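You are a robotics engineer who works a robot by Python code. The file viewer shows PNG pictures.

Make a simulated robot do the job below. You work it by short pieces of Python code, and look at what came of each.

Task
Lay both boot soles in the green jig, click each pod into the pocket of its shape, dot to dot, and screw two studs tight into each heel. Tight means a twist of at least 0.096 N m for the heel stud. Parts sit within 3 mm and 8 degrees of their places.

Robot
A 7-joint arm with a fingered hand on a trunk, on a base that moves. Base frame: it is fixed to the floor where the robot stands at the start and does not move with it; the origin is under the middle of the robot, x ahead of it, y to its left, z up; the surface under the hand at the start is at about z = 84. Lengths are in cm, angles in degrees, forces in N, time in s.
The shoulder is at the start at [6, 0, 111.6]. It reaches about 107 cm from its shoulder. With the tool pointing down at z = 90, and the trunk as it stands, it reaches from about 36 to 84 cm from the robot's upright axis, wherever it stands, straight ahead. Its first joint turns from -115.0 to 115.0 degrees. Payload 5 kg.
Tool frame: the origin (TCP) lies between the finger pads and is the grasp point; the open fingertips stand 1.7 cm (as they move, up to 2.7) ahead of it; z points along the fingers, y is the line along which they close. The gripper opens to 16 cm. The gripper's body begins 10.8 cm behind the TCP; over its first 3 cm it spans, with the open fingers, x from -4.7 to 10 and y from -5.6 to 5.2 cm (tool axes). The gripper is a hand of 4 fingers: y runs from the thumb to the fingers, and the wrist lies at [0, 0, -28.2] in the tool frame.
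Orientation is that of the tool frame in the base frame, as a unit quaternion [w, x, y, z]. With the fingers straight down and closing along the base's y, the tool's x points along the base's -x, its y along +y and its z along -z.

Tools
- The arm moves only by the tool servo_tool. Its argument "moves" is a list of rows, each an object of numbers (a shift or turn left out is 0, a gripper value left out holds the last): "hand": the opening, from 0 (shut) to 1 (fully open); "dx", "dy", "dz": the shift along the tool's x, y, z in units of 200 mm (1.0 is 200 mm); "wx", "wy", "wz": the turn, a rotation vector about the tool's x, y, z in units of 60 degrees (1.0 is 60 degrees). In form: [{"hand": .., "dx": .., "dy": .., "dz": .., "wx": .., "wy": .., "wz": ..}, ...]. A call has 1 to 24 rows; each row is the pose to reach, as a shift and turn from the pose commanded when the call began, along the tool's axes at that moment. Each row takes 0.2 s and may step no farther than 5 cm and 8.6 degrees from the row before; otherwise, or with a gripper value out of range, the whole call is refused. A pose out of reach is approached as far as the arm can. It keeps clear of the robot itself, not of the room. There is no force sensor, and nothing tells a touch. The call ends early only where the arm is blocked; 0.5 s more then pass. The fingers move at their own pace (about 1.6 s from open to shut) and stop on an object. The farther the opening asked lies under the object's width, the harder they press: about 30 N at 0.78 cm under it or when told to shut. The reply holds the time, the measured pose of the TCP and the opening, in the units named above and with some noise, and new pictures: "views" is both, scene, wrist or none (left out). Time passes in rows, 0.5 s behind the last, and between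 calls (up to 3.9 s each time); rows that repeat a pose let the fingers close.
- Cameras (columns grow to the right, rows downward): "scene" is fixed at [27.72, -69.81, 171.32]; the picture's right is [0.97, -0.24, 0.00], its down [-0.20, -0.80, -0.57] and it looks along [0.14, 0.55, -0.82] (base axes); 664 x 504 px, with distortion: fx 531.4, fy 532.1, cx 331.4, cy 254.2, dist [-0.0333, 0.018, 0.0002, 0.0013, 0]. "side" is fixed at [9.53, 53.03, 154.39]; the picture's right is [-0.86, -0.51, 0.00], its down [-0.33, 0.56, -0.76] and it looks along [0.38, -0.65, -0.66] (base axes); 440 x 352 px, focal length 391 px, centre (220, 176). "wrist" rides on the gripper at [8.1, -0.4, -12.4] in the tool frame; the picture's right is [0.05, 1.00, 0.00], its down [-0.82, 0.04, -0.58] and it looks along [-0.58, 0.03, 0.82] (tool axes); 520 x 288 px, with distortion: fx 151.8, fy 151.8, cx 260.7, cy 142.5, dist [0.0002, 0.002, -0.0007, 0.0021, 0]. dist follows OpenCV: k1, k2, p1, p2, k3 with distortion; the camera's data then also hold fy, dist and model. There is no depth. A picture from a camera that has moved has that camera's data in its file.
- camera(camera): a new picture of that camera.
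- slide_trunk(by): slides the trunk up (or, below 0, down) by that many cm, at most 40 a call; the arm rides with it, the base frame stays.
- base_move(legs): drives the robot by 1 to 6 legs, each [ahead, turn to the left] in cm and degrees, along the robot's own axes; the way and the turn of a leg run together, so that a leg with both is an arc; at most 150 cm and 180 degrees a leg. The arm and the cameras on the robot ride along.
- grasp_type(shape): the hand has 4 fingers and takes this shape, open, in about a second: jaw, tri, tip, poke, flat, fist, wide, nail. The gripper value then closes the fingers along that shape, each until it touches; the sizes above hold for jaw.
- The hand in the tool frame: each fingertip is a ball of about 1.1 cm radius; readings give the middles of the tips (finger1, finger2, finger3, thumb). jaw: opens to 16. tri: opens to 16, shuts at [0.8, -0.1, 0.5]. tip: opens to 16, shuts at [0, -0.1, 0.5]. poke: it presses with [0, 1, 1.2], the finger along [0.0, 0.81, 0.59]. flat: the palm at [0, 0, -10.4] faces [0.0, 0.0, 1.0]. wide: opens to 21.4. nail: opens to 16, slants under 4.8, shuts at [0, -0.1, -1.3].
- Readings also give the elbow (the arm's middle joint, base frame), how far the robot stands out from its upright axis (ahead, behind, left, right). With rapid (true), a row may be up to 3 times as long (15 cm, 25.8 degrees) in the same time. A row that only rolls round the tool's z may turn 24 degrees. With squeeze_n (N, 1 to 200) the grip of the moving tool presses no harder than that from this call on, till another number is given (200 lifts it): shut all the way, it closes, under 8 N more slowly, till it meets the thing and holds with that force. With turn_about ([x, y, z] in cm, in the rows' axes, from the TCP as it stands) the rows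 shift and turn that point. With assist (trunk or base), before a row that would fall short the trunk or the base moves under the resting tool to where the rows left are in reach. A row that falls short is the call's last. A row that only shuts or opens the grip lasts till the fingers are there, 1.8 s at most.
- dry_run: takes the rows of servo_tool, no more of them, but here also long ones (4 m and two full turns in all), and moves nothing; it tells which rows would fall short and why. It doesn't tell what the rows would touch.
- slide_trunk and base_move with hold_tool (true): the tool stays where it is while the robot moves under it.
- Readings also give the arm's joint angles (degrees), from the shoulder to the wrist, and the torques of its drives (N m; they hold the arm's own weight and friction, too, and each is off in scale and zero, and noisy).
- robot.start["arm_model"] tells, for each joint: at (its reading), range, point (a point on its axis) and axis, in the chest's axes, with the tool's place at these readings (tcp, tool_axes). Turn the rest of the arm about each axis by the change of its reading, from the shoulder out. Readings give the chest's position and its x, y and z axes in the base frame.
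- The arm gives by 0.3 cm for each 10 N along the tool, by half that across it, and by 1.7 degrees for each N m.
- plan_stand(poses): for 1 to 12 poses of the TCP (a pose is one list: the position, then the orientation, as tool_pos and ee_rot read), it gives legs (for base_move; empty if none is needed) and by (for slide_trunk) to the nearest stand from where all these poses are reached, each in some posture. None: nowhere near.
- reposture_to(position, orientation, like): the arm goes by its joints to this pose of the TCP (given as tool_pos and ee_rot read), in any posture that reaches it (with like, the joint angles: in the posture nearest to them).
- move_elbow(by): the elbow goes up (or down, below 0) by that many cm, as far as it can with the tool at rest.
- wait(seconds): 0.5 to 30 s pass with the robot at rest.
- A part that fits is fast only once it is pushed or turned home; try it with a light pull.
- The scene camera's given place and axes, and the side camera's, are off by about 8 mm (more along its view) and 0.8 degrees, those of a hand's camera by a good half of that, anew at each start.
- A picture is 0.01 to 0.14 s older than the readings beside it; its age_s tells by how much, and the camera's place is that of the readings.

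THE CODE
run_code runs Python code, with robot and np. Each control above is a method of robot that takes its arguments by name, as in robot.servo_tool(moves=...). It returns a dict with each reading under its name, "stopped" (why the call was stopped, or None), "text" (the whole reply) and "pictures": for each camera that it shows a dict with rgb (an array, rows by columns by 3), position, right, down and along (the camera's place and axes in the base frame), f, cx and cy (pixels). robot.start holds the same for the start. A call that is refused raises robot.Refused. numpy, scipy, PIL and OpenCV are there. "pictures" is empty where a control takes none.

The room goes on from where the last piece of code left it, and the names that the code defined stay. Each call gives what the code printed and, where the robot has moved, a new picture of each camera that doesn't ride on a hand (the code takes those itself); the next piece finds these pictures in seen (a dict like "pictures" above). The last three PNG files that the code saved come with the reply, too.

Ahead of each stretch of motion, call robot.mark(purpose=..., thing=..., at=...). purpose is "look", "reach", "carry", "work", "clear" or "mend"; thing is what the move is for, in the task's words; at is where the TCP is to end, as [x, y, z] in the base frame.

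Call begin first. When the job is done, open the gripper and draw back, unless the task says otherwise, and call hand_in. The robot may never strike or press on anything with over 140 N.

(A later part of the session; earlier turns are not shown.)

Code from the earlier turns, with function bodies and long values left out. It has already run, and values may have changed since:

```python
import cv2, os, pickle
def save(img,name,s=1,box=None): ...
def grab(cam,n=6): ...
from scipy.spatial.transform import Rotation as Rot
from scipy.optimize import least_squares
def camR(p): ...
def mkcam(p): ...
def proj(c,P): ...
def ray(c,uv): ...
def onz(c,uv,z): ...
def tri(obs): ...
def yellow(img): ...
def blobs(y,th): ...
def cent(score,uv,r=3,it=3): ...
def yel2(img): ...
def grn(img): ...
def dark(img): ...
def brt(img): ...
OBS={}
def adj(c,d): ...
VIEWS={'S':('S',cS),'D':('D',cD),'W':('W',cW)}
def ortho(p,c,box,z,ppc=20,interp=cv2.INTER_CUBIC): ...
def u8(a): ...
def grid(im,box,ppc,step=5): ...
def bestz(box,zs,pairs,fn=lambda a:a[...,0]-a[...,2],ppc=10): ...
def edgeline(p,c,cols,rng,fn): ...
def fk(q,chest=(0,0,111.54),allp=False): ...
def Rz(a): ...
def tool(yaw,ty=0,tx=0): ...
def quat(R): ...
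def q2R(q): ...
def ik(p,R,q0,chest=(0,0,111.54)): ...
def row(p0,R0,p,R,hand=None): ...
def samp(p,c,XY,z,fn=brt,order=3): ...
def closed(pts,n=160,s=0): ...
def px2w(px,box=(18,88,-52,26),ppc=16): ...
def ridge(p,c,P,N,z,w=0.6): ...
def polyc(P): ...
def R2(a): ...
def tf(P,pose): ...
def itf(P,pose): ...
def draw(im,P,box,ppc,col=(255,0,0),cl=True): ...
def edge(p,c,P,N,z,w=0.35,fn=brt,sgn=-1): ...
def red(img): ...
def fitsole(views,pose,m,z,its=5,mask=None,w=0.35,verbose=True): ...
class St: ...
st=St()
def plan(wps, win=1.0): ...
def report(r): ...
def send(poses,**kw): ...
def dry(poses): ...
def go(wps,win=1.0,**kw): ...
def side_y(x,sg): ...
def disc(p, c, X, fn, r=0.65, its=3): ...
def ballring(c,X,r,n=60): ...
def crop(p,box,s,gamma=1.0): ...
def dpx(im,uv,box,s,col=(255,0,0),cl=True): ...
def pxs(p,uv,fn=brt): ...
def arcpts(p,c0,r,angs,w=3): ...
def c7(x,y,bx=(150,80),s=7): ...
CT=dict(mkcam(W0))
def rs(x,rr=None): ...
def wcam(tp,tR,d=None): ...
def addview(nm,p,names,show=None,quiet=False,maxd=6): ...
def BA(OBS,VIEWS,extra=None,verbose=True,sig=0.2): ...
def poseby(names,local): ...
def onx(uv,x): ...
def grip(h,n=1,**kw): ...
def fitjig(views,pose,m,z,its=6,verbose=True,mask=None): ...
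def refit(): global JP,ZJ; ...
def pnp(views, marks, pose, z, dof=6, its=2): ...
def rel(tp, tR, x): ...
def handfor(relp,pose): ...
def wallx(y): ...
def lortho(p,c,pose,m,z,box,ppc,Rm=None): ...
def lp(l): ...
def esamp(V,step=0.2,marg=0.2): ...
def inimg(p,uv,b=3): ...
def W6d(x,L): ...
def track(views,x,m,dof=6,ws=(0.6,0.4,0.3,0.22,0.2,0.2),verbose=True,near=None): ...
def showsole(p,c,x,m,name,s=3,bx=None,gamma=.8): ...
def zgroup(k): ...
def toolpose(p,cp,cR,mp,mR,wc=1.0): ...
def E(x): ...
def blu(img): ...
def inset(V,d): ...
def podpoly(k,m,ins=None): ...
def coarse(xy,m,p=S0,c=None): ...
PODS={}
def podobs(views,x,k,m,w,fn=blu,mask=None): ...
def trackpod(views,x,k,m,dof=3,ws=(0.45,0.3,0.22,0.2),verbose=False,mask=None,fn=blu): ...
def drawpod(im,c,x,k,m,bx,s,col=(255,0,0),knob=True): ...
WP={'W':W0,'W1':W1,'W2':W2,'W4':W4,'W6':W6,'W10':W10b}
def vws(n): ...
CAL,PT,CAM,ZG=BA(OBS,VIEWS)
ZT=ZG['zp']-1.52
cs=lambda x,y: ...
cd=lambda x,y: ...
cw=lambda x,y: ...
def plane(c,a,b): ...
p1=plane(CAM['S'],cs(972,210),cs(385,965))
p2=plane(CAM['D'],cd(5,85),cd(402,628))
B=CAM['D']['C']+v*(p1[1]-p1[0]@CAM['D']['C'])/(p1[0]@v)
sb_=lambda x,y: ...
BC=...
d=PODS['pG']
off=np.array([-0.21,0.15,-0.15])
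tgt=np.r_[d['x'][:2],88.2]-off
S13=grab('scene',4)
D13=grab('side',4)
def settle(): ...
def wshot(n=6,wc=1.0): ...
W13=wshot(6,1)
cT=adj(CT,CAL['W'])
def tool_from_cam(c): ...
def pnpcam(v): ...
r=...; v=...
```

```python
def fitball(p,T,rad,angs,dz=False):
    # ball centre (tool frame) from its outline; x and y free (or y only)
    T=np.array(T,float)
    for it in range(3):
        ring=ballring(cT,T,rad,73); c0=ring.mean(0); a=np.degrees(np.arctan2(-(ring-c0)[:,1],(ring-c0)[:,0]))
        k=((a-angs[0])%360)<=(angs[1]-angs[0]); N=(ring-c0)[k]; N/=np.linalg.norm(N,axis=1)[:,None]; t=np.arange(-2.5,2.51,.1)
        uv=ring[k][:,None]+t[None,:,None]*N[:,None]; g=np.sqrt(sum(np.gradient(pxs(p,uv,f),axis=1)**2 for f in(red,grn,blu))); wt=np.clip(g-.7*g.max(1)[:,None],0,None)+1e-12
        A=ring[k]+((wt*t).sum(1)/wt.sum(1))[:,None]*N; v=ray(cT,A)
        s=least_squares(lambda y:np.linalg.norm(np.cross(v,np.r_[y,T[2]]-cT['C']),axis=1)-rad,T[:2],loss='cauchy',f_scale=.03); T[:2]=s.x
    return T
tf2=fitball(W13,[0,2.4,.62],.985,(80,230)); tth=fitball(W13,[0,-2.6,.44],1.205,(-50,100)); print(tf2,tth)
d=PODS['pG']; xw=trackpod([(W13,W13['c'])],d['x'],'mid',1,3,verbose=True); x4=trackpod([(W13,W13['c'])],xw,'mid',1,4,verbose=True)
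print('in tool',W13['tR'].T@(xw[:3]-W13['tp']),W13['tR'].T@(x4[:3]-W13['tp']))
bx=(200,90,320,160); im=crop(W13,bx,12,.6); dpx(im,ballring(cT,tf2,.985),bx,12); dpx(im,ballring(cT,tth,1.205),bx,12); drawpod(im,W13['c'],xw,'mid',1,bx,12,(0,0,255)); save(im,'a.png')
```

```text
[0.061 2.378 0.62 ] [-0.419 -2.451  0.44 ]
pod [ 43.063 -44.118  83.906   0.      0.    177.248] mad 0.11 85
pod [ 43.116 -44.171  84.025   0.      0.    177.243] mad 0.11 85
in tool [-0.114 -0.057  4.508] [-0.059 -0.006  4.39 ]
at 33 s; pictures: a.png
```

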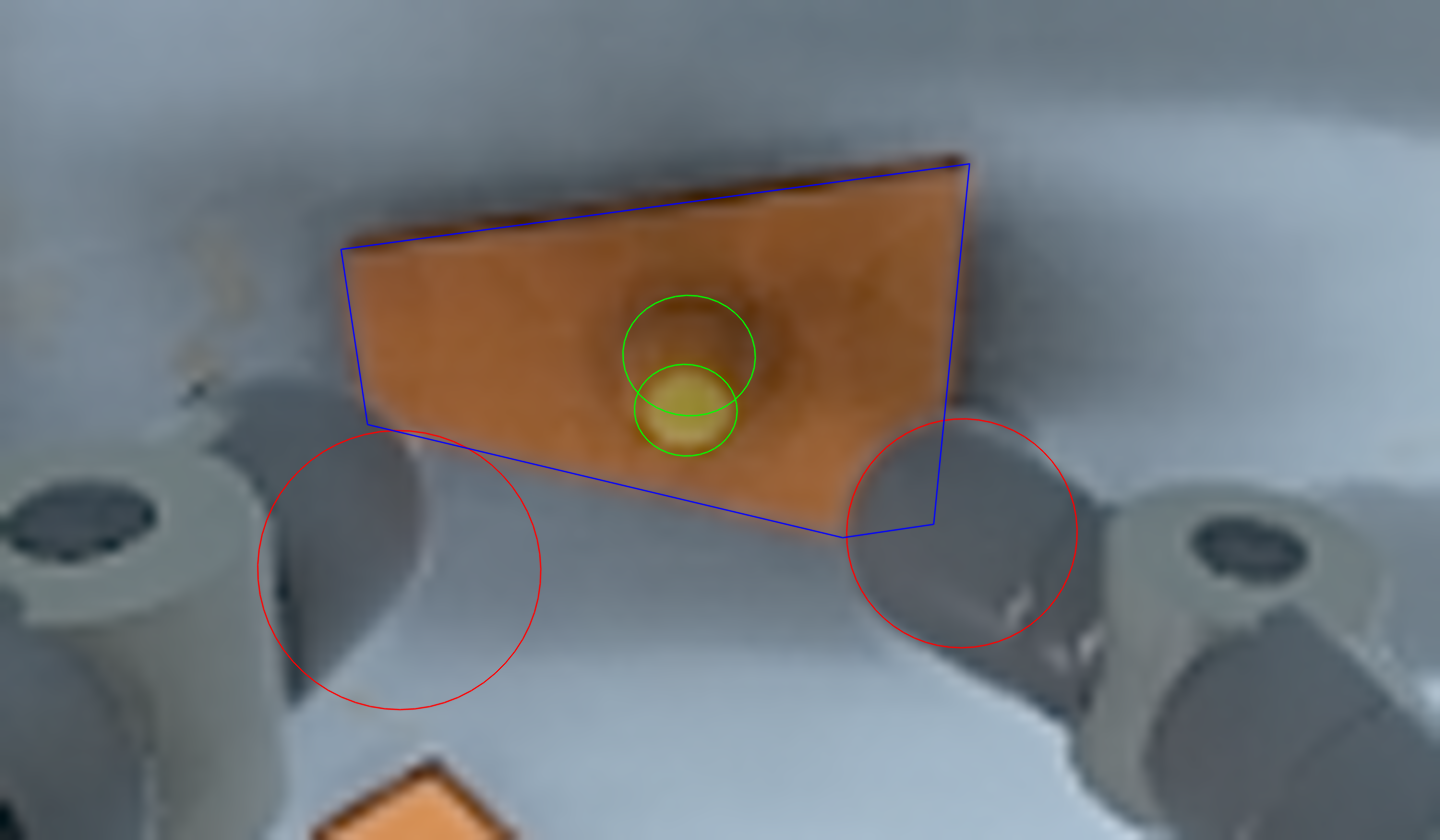

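```python
r=go([(st.p+st.R@[-0.1,-0.04,2.33],None,None,0.7)])
print(r['fingertips'])
W14=wshot(6); print(W14['k'],W14['tp'])
xw=trackpod([(W14,W14['c'])],d['x'],'mid',1,3,verbose=True); print('in tool',W14['tR'].T@(xw[:3]-W14['tp']))
bx=(200,90,320,160); im=crop(W14,bx,12,.6)
for i,rad in((1,.985),(3,1.205)): dpx(im,ballring(cT,np.array(r['fingertips'][i]),rad),bx,12)
drawpod(im,W14['c'],xw,'mid',1,bx,12,(0,0,255)); save(im,'a.png')
```

```text
t 34.4 cmd [ 43.2  -44.29  86.02] err [-0.15 -0.01  0.4 ] [ 0.23 -0.23 -0.06] w 2.67 q [ 30.  42. -27.  96.   9.  56.   9.] stopped None
[[2.93, 12.49, -1.57], [0.04, 2.25, 0.52], [-3.01, 12.47, -1.54], [-0.06, -2.67, 0.37]]
1 [ 43.098 -44.235  86.367]
pod [ 43.087 -44.269  83.906   0.      0.    177.253] mad 0.12 75
in tool [-0.017  0.043  2.46 ]
at 34 s; pictures: scene, side, a.png
```

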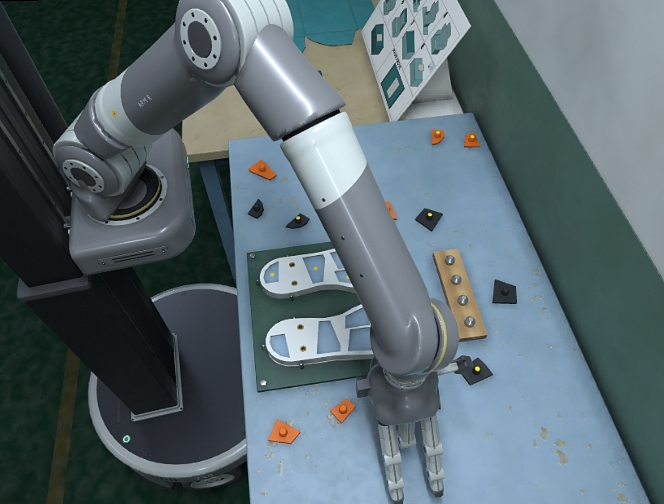

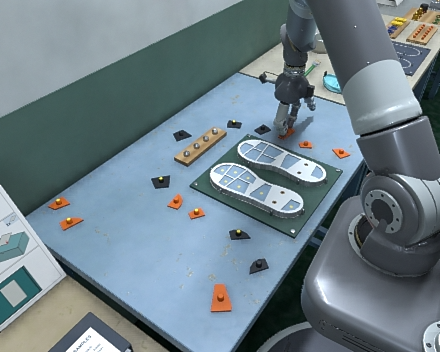

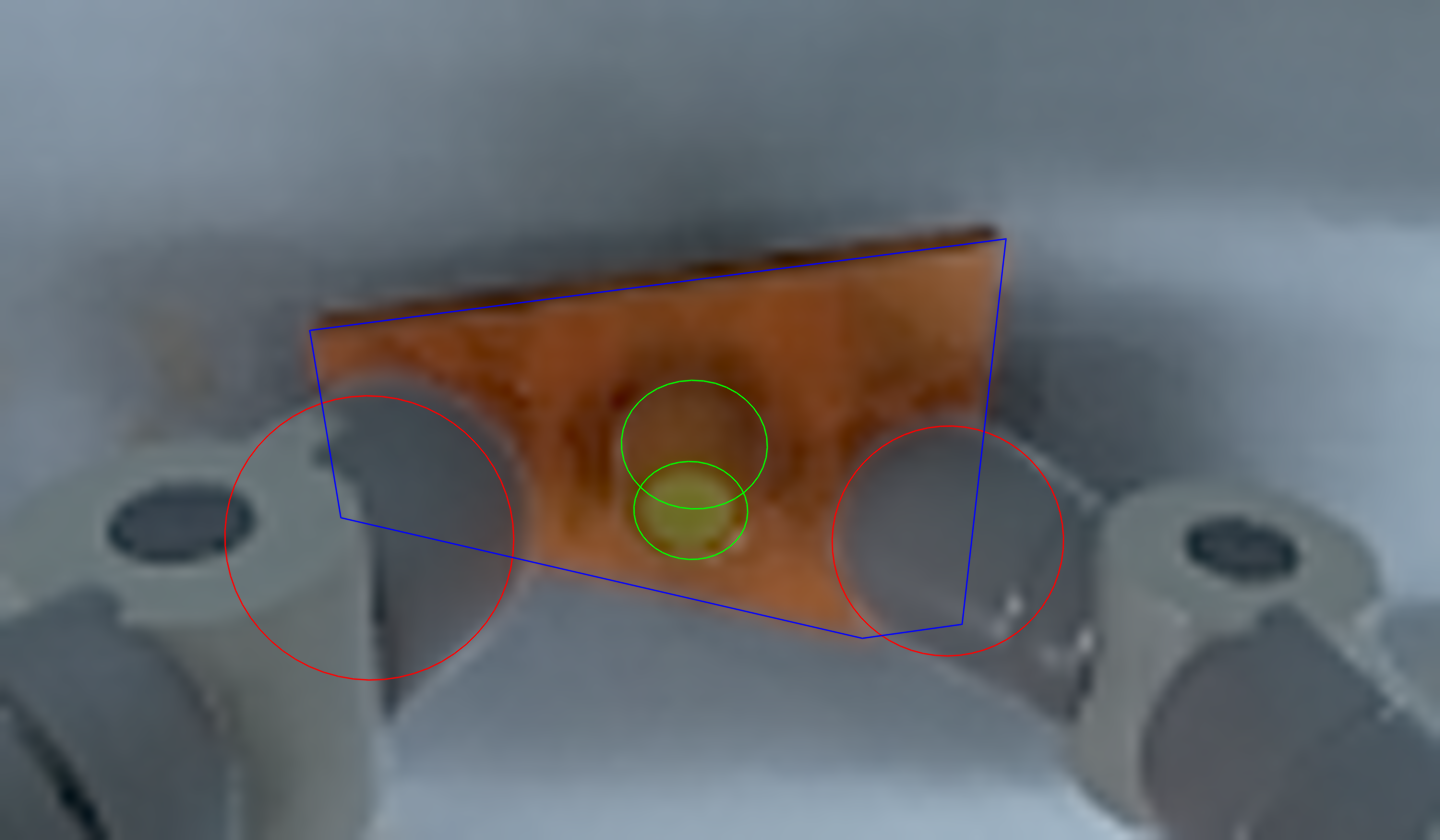

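```python
def jac(q):
    p0,R0=fk(q); J=[]
    for i in range(7):
        dq=np.zeros(7);dq[i]=0.01; p,R=fk(q+dq); J.append(np.r_[(p-p0)/100,Rot.from_matrix(R@R0.T).as_rotvec()]/np.radians(0.01))
    return np.array(J)
for i,(cp,cR,r) in enumerate(st.log): print(i,r['time'],(np.array(r['tool_pos'])-cp).round(2),np.array(r['joint angles']),np.array(r['joint torques']))
print(jac(st.q)[:,2]*10)
```

```text
0 2.2 [ 0.12 -0.13  0.09] [ -3.4  21.   13.8 113.  -21.4  54.5 -64.5] [ -0.41 -20.15   0.97  -9.96   0.04  -0.08   0.15]
1 3.6 [ 0.02  0.07 -0.06] [ -5.2  29.   12.4 116.  -21.   41.6 -57.5] [  0.22 -20.72   1.53  -7.55   0.05   0.02   0.06]
2 5.2 [ 0.01  0.06 -0.03] [ -5.   29.   12.5 116.1 -20.9  41.6 -57.7] [  0.56 -20.24   1.09  -7.71  -0.03   0.02   0.04]
3 8.4 [ 0.14 -0.06  0.03] [  31.1   11.8    7.5  137.2  -12.    36.1 -119.1] [ -0.23 -15.4   -0.02  -8.24  -0.03   0.01   0.13]
4 9.6 [ 0.12 -0.03  0.08] [  30.6   15.1    7.2  137.9  -11.7   31.4 -116.8] [  0.23 -13.62   0.41  -6.91   0.01  -0.13   0.13]
5 11.1 [ 0.14 -0.05  0.04] [  30.7   15.1    7.3  137.8  -11.6   31.5 -117. ] [ -0.34 -14.81  -0.09  -6.25  -0.05   0.05   0.14]
6 14.9 [ 0.06  0.02 -0.01] [  0.4  45.2  -6.8  73.1 -14.9  73.1 -19.2] [  0.32 -30.19  -1.08 -11.87   0.11  -0.09   0.13]
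7 16.4 [ 0.12 -0.05  0.25] [  0.9  51.2  -6.1  72.8 -12.5  66.3 -17.1] [  0.25 -28.18  -1.18 -10.19   0.06  -0.11   0.1 ]
8 19.9 [ 0.09 -0.08  0.04] [  1.   51.   -6.   73.4 -12.1  65.2 -16.8] [ -0.18 -30.65  -1.51 -10.54  -0.06   0.05   0.15]
9 21.2 [ 0.02 -0.03  0.07] [  0.8  49.3  -6.2  74.  -12.7  66.8 -17.2] [ -0.06 -30.68  -1.46 -12.17  -0.01   0.03   0.09]
10 24.7 [ 0.12 -0.29 -0.02] [ 15.8  21.6 -30.7 124.7   6.6  44.3  21.4] [ -0.52 -18.32  -3.12  -8.79  -0.08  -0.12   0.14]
11 26.0 [-0.07 -0.04 -0.04] [ 18.2  23.4 -28.2 127.4  12.7  36.9  19.5] [ -0.14 -17.9   -2.72  -8.42  -0.05  -0.08   0.08]
12 27.5 [-0.04 -0.   -0.04] [ 18.3  23.3 -28.1 127.6  12.9  36.6  19.3] [  0.12 -17.54  -2.74  -8.05  -0.02  -0.11   0.12]
13 29.6 [-0.23  0.07 -0.18] [ 27.8  34.7 -30.1  94.9   2.3  65.8   9.2] [ -0.35 -24.62  -4.87 -10.61   0.07  -0.1    0.16]
14 30.5 [-0.24  0.1  -0.15] [ 27.7  34.5 -30.1  95.1   2.4  65.5   9.3] [ -0.03 -24.24  -4.73 -10.67  -0.05  -0.14   0.09]
15 32.4 [ 0.04 -0.04  0.01] [ 29.5  39.9 -27.9  96.    7.6  58.4   9.4] [ -0.39 -25.74  -4.85  -9.73   0.07  -0.18   0.15]
16 34.4 [-0.15 -0.01  0.4 ] [ 30.2  41.7 -27.   96.3   9.4  56.1   9.3] [  0.39 -21.62  -3.85  -8.32  -0.04  -0.45   0.08]
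[ 0.    -5.437 -1.302 -2.92   0.009  0.012 -0.   ]
at 34 s; pictures: none, as the robot has not moved
```

```python
def onxT(uv,x): v=ray(cT,np.array(uv,float)); return cT['C']+v*(x-cT['C'][0])/v[0]
print('f2 DIP',onxT(c7(1243,550,(200,90),12),1.1),'th DIP',onxT(c7(180,522,(200,90),12),1.3))
r=send([(st.p+[0,0,0.25],st.R,st.h)])
r=grip(0,1,squeeze_n=12); print(r['joint torques'])
W15=wshot(6); print(W15['k'],W15['tp'])
xw=trackpod([(W15,W15['c'])],xw,'mid',1,3,verbose=True); print('in tool',W15['tR'].T@(xw[:3]-W15['tp']))
bx=(200,90,320,160); im=crop(W15,bx,12,.6)
for i,rad in((1,.985),(3,1.205)): dpx(im,ballring(cT,np.array(r['fingertips'][i]),rad),bx,12)
drawpod(im,W15['c'],xw,'mid',1,bx,12,(0,0,255)); save(im,'a.png')
```

```text
f2 DIP [ 1.1    4.216 -1.166] th DIP [ 1.3   -3.597 -1.665]
t 34.8 cmd [ 43.2  -44.29  86.27] err [-0.15 -0.01  0.16] [ 0.23 -0.12  0.05] w 2.67 q [ 30.  42. -27.  96.   9.  56.   9.] stopped None
t 35.5 cmd [ 43.2  -44.29  86.27] err [-0.04 -0.02  0.17] [ 0.34 -0.24 -0.06] w 1.52 q [ 30.  42. -27.  96.   9.  56.   9.] stopped None
tips [[2.93, 12.49, -1.57], [-0.06, 1.68, 0.67], [-3.01, 12.47, -1.54], [0.06, -2.01, 0.35]]
[0.91, -23.65, -5.05, -9.28, -0.21, -0.58, 0.07]
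1 [ 43.133 -44.104  86.305]
pod [ 43.144 -44.275  83.906   0.      0.    177.291] mad 0.12 65
in tool [0.012 0.181 2.398]
at 36 s; pictures: scene, side, a.png
```

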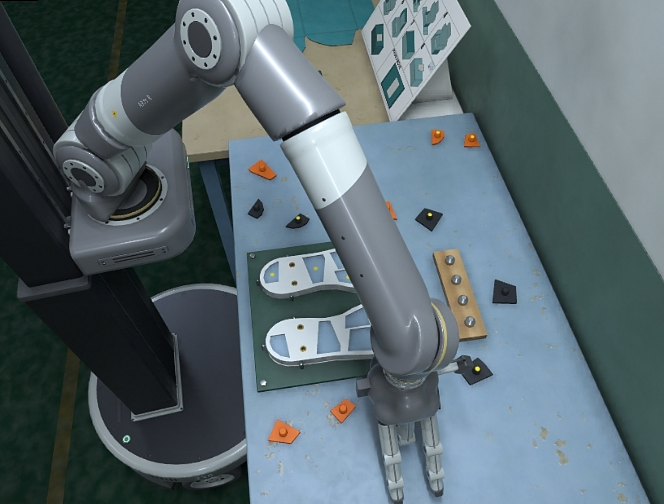

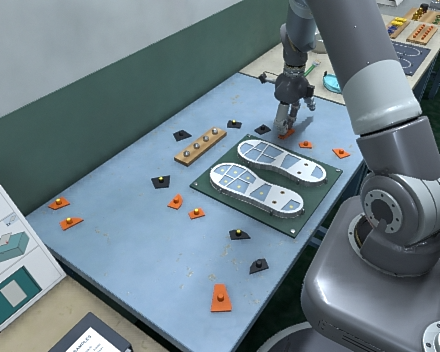

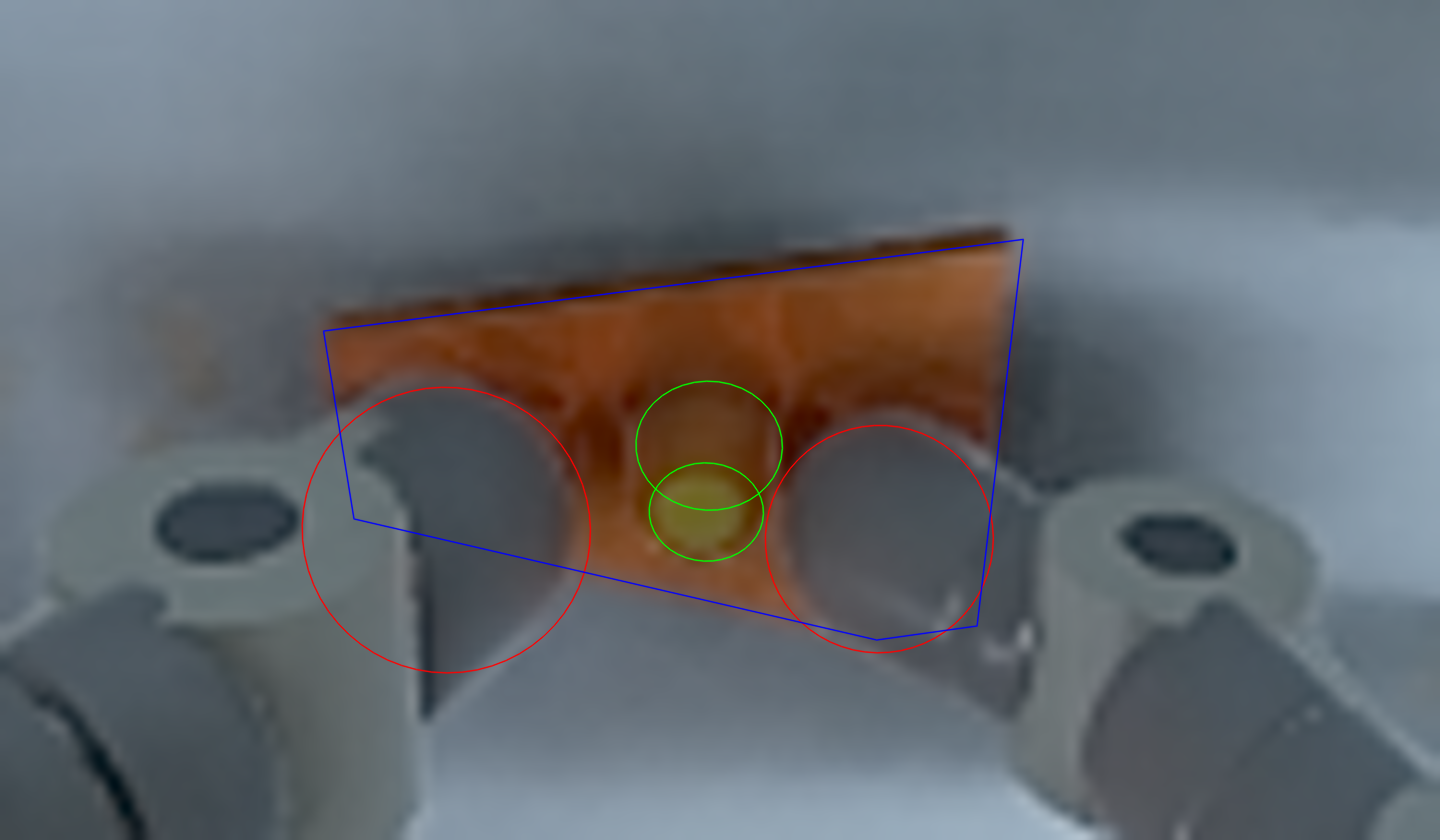

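```python
def wait(s):
    r=robot.wait(seconds=s); report(r); print('tips',r['fingertips'][1],r['fingertips'][3],'tq',r['joint torques']); return r
r=wait(1.0)
W15=wshot(6); print(W15['k'],W15['tp'])
xw=trackpod([(W15,W15['c'])],xw,'mid',1,3,verbose=True); print('in tool',W15['tR'].T@(xw[:3]-W15['tp']))
bx=(200,90,320,160); im=crop(W15,bx,12,.6)
for i,rad in((1,.985),(3,1.205)): dpx(im,ballring(cT,np.array(r['fingertips'][i]),rad),bx,12)
drawpod(im,W15['c'],xw,'mid',1,bx,12,(0,0,255)); save(im,'a.png')
```

```text
t 36.5 cmd [ 43.2  -44.29  86.27] err [-0.05 -0.07  0.17] [ 0.23 -0.23 -0.06] w 0.74 q [ 30.  42. -27.  96.   9.  56.   9.] stopped None
tips [0.0, 1.52, 0.52] [0.1, -1.51, 0.37] tq [0.36, -23.26, -5.1, -8.89, -0.09, -0.59, 0.13]
2 [ 43.134 -44.148  86.312]
pod [ 43.139 -44.254  83.906   0.      0.    177.253] mad 0.15 66
in tool [0.005 0.113 2.406]
at 37 s; pictures: scene, side, a.png
```

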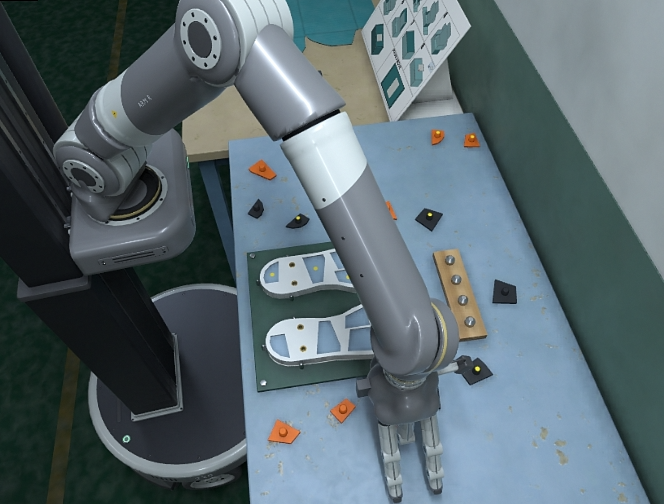

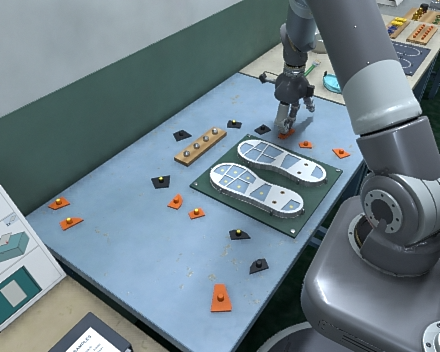

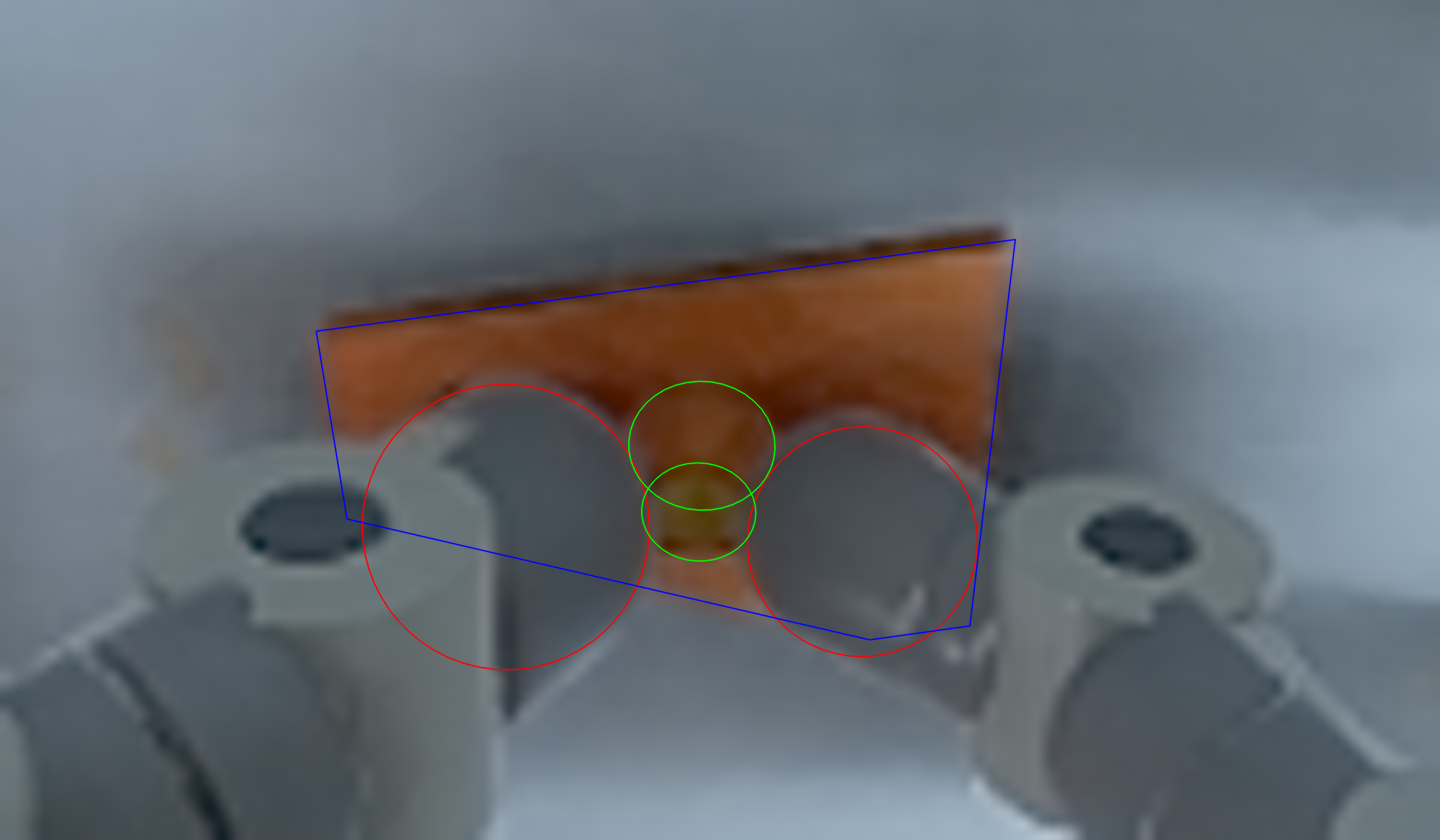

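```python
robot.mark(purpose='carry',thing='dotted orange midfoot pod',at=[36.8,-13.8,88.4])
r=go([(st.p+[0,0,1.6],None,None,0.6)])
print(r['fingertips'],r['joint torques'])
W16=wshot(6); print(W16['k'],W16['tp'])
x0=xw.copy(); x0[:3]+=W16['tp']-W15['tp']
xw2=trackpod([(W16,W16['c'])],x0,'mid',1,3,verbose=True); print('in tool',W16['tR'].T@(xw2[:3]-W16['tp']))
bx=(200,90,320,160); im=crop(W16,bx,12,.6)
drawpod(im,W16['c'],xw2,'mid',1,bx,12,(0,0,255)); save(im,'a.png')
S16=grab('scene',4); D16=grab('side',4); save(crop(D16,(260,100,320,150),16,.7),'b.png')
```

```text
t 37.8 cmd [ 43.2  -44.29  87.87] err [-0.03 -0.16 -0.05] [-0.   -0.11 -0.18] w 0.0 q [ 30.  40. -28.  96.   8.  58.   9.] stopped None
[[3.04, 12.26, -1.39], [-0.02, 0.95, 0.7], [-3.01, 12.4, -1.44], [0.07, -1.05, 0.46]] [0.09, -24.86, -4.78, -10.17, -0.08, -0.02, 0.11]
1 [ 43.104 -44.205  87.788]
pod [ 42.865 -43.978  85.382   0.      0.    173.926] mad 0.27 33
in tool [-0.251 -0.218  2.406]
at 38 s; pictures: scene, side, a.png, b.png
```

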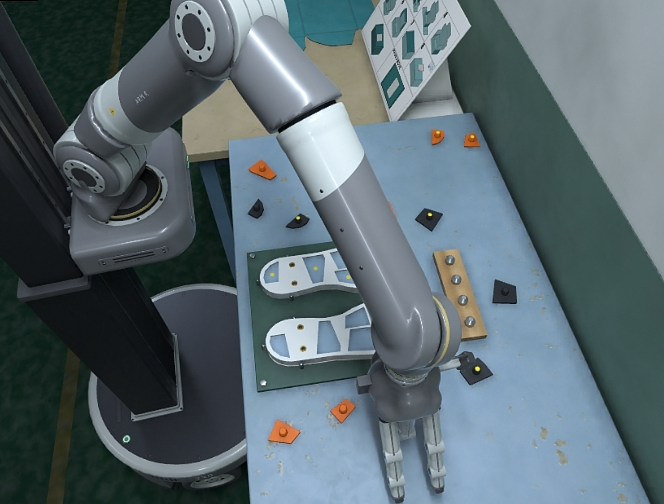

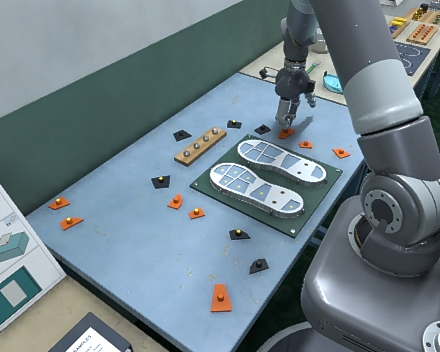

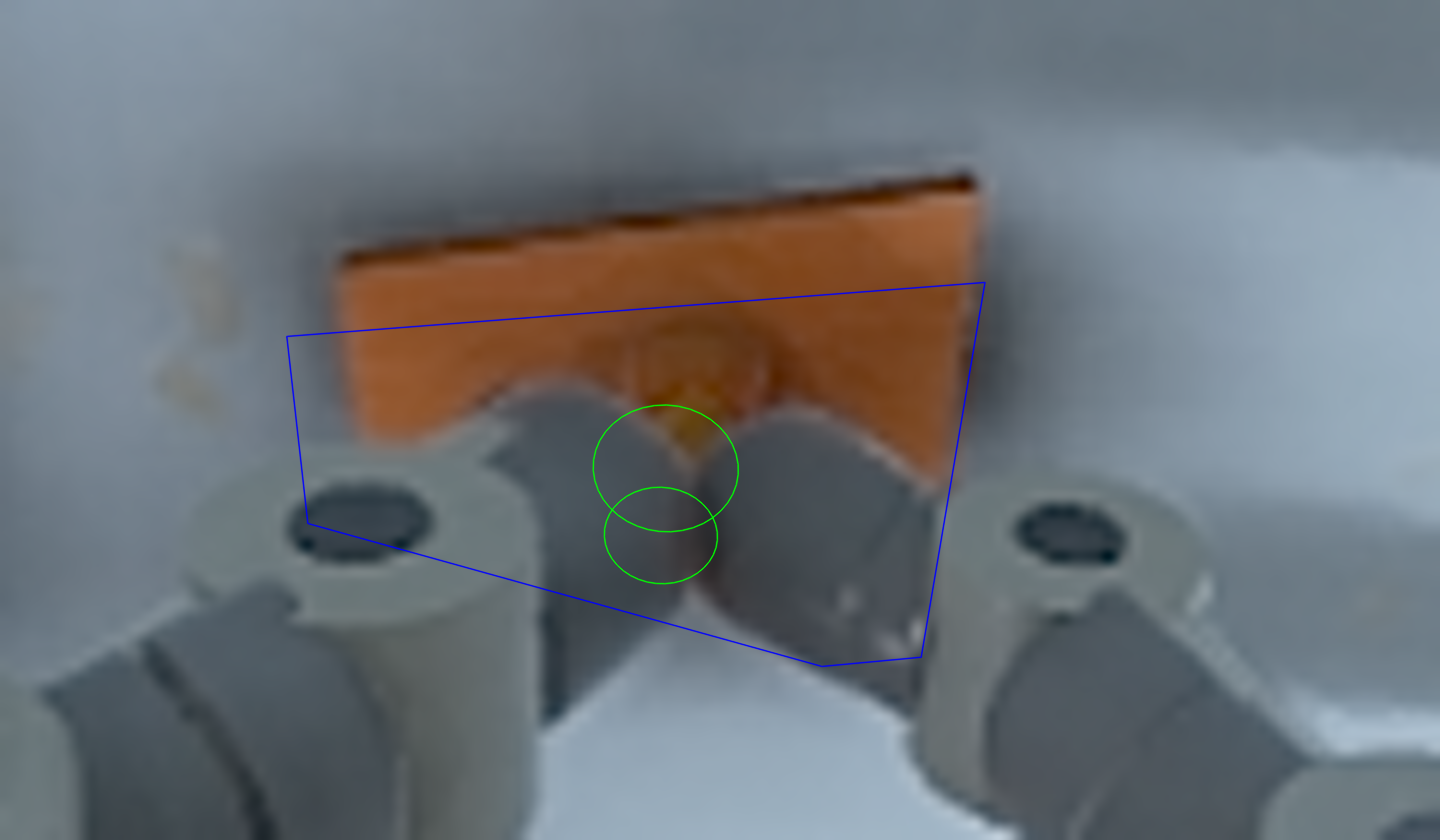

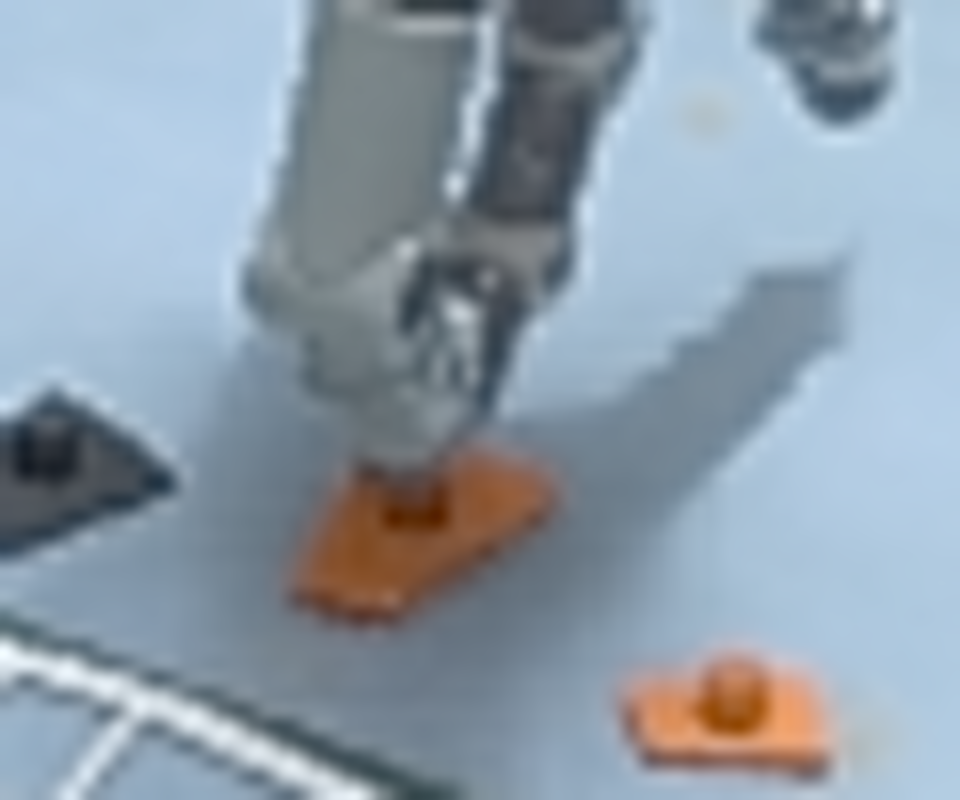

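```python
robot.mark(purpose='mend',thing='dotted orange midfoot pod',at=[*d['x'][:2],85])
r=go([(st.p+[0,0,3.0],None,0.15,1.5)])
r=robot.grasp_type(shape='nail'); st.h=1.0; report(r); print(r['fingertips'])
r=robot.servo_tool(moves=[{'hand':2.4/16}],squeeze_n=30); st.h=2.4/16; report(r); print(r['fingertips'])
W17=wshot(6); print(W17['k'],W17['tp']); save(W17['rgb'],'a.png',3)
S17=grab('scene',4); D17=grab('side',4); save(np.hstack([crop(S17,(350,360,470,504),6,.7),crop(D17,(240,50,336,158),8,.7)]),'b.png')
```

```text
t 38.9 cmd [ 43.2  -44.29  90.87] err [-0.13 -0.07 -0.07] [-0.   -0.11 -0.06] w 2.25 q [ 29.  38. -29.  96.   6.  61.   9.] stopped None
t 39.8 cmd [ 43.2  -44.29  90.87] err [-0.13 -0.07 -0.1 ] [ 0.11 -0.12 -0.18] w 15.96 q [ 29.  38. -29.  96.   6.  61.   9.] stopped None
[[3.07, 11.91, -0.99], [0.02, 8.91, 0.64], [-3.02, 12.31, -1.26], [-0.06, -9.09, 0.51]]
t 42.7 cmd [ 43.2  -44.29  90.87] err [-0.13 -0.07 -0.1 ] [ 0.11 -0.12 -0.06] w 2.39 q [ 29.  38. -29.  96.   6.  61.   9.] stopped None
[[2.99, 12.02, -1.05], [0.01, 1.81, -1.32], [-3.02, 12.1, -1.28], [-0.08, -2.45, -1.49]]
1 [ 43.099 -44.237  90.802]
at 43 s; pictures: scene, side, a.png, b.png
```

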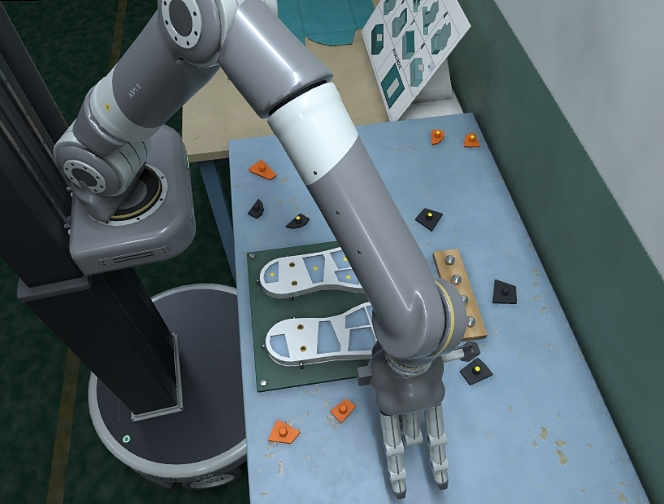

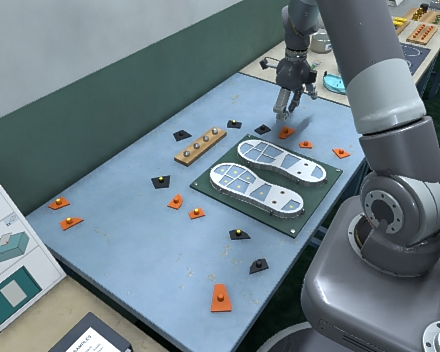

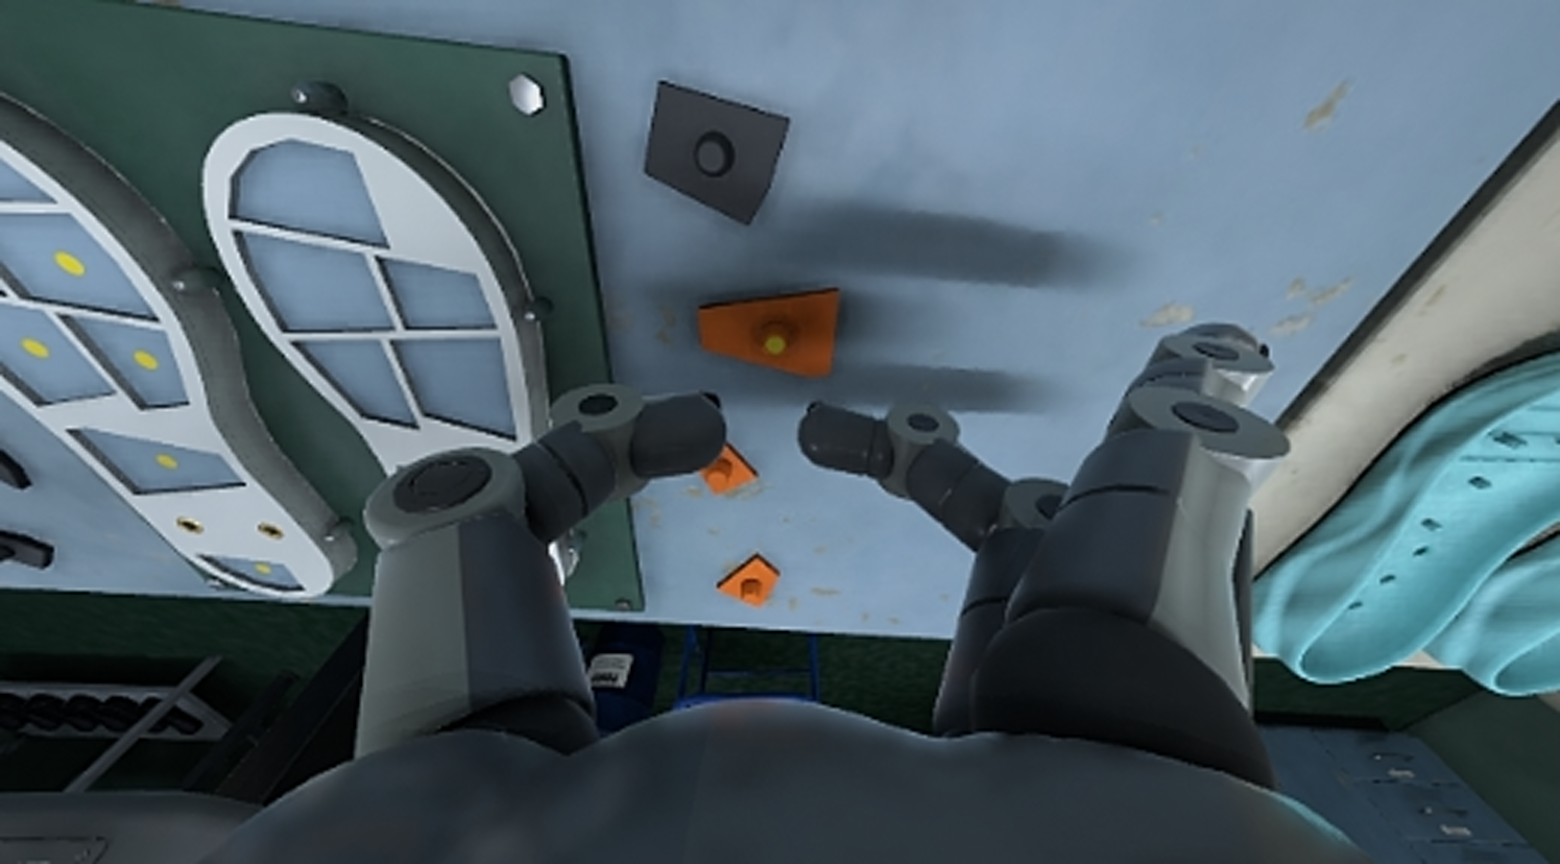

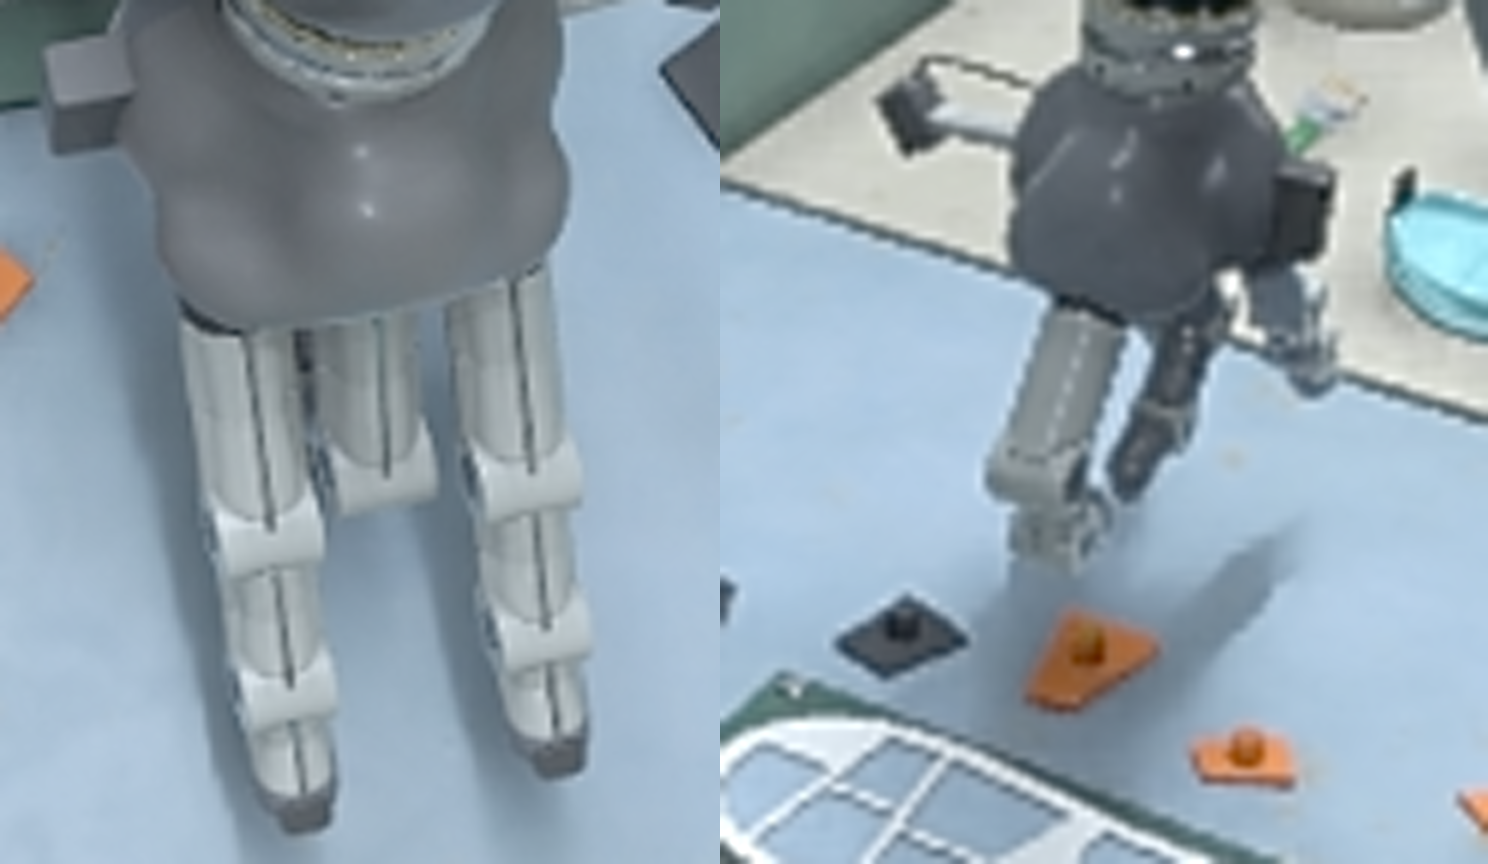

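```python
W17=wshot(16)
bx=(175,115,335,175); im=crop(W17,bx,10,.5); im2=im.copy()
for i,rad in((1,.985),(3,1.205)): dpx(im2,ballring(cT,np.array(st.r['fingertips'][i]),rad),bx,10)
save(np.vstack([im,im2]),'a.png')
print('f2 DIP',onxT((923/3-.33,422/3-.33),1.1),'th DIP',onxT((597/3-.33,403/3-.33),1.3),'f1 DIP',onxT((1215/3-.33,350/3-.33),4.1),'th PIP',onxT((440/3-.33,483/3-.33),1.5))
```

```text
f2 DIP [ 1.1    4.404 -1.952] th DIP [ 1.3   -4.872 -1.916] f1 DIP [ 4.1   10.252 -3.024] th PIP [ 1.5   -6.899 -5.611]
at 43 s; pictures: a.png
```

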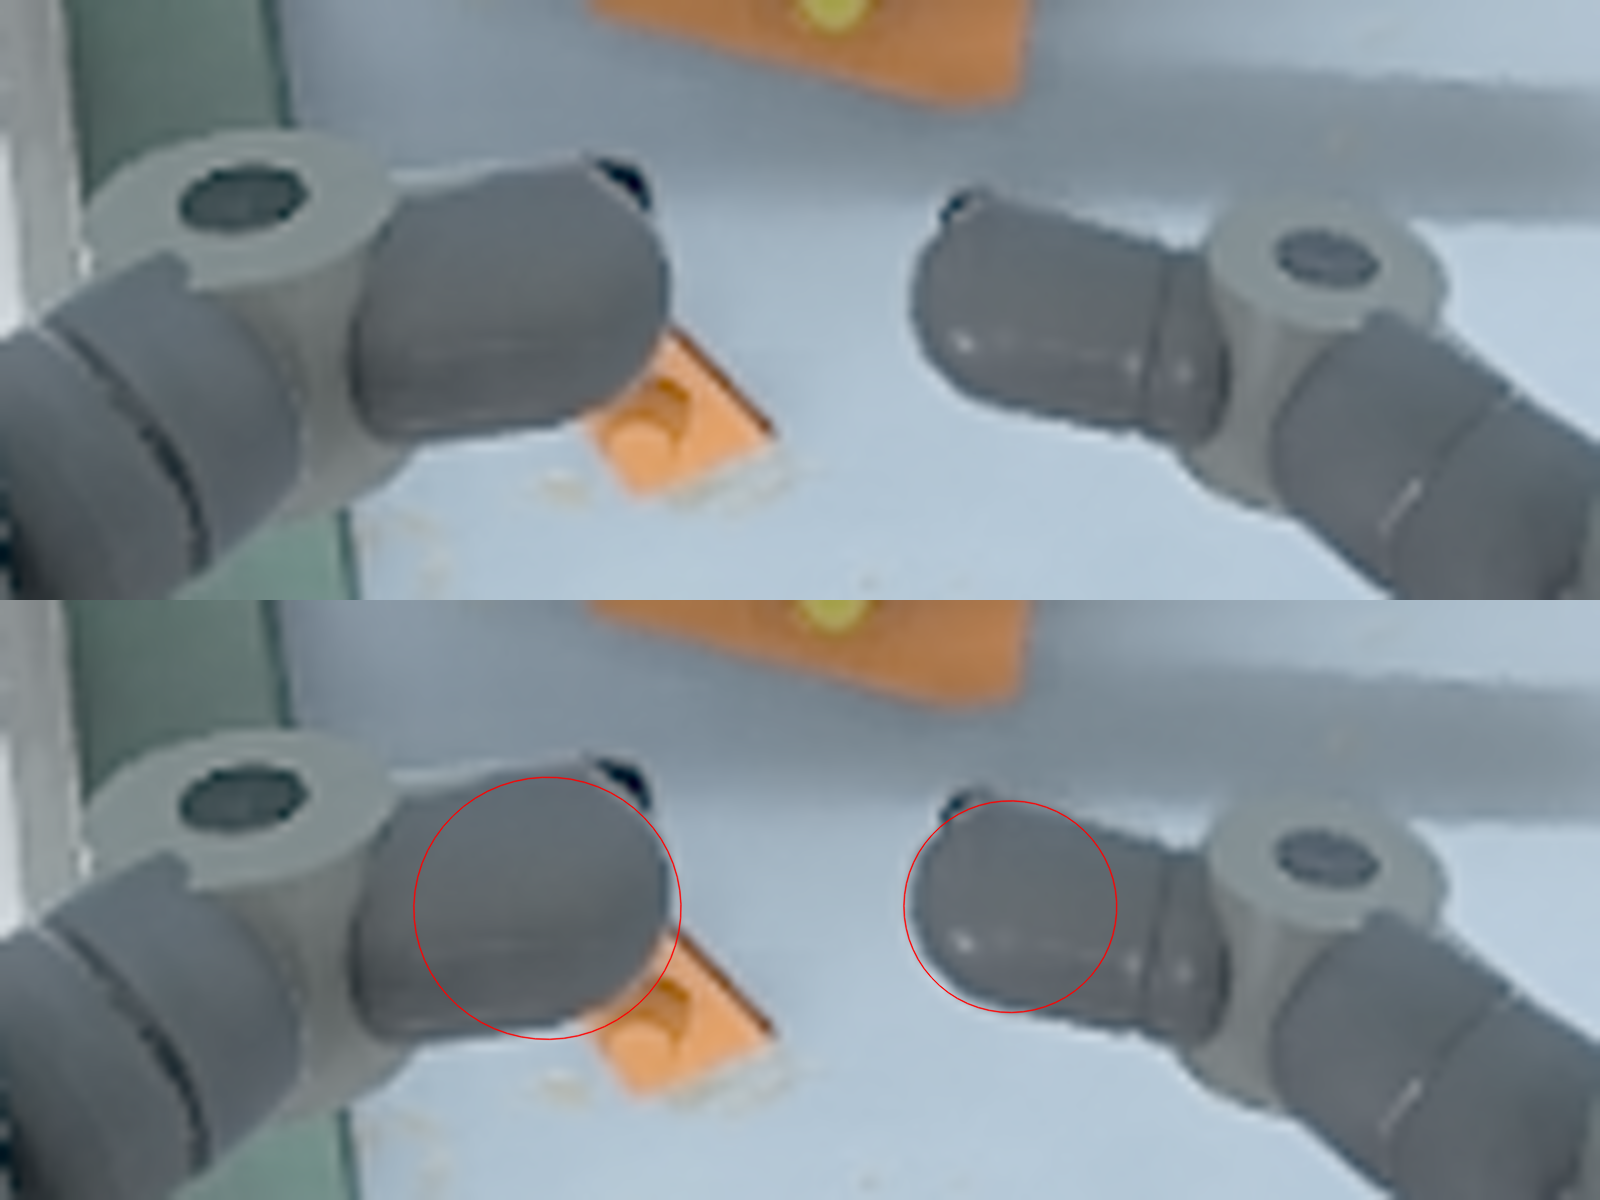

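```python
xw=trackpod([(W17,W17['c'])],d['x'],'mid',1,3,verbose=True); v=W17['tR'].T@(xw[:3]-W17['tp']); print('in tool',v)
r=go([(st.p+st.R@[v[0],v[1]+0.12,v[2]-2.0],None,None,1.8),(st.p+st.R@[v[0],v[1]+0.12,v[2]-0.47],None,None,0.7)])
print(r['fingertips'],r['joint torques'])
W18=wshot(6); print(W18['k'],W18['tp'])
xw=trackpod([(W18,W18['c'])],xw,'mid',1,3,verbose=True); print('in tool',W18['tR'].T@(xw[:3]-W18['tp']))
bx=(200,100,320,170); im=crop(W18,bx,12,.6); drawpod(im,W18['c'],xw,'mid',1,bx,12,(0,0,255)); save(im,'a.png')
```

```text
pod [ 43.076 -44.267  83.906   0.      0.    176.628] mad 0.15 109
in tool [-0.034  0.034  6.896]
t 44.4 cmd [ 43.16 -44.44  84.44] err [-0.04  0.15  0.06] [ 0.11 -0.12 -0.06] w 2.33 q [ 31.  43. -26.  96.  11.  54.   9.] stopped None
[[2.93, 12.38, -1.5], [0.03, 2.28, -1.17], [-3.02, 12.1, -1.28], [0.0, -2.5, -1.43]] [-0.07, -26.36, -4.9, -9.13, 0.07, -0.19, 0.13]
3 [ 43.18  -44.275  84.409]
pod [ 43.178 -44.357  83.906   0.      0.    176.692] mad 0.13 60
in tool [-0.     0.083  0.503]
at 44 s; pictures: scene, side, a.png
```

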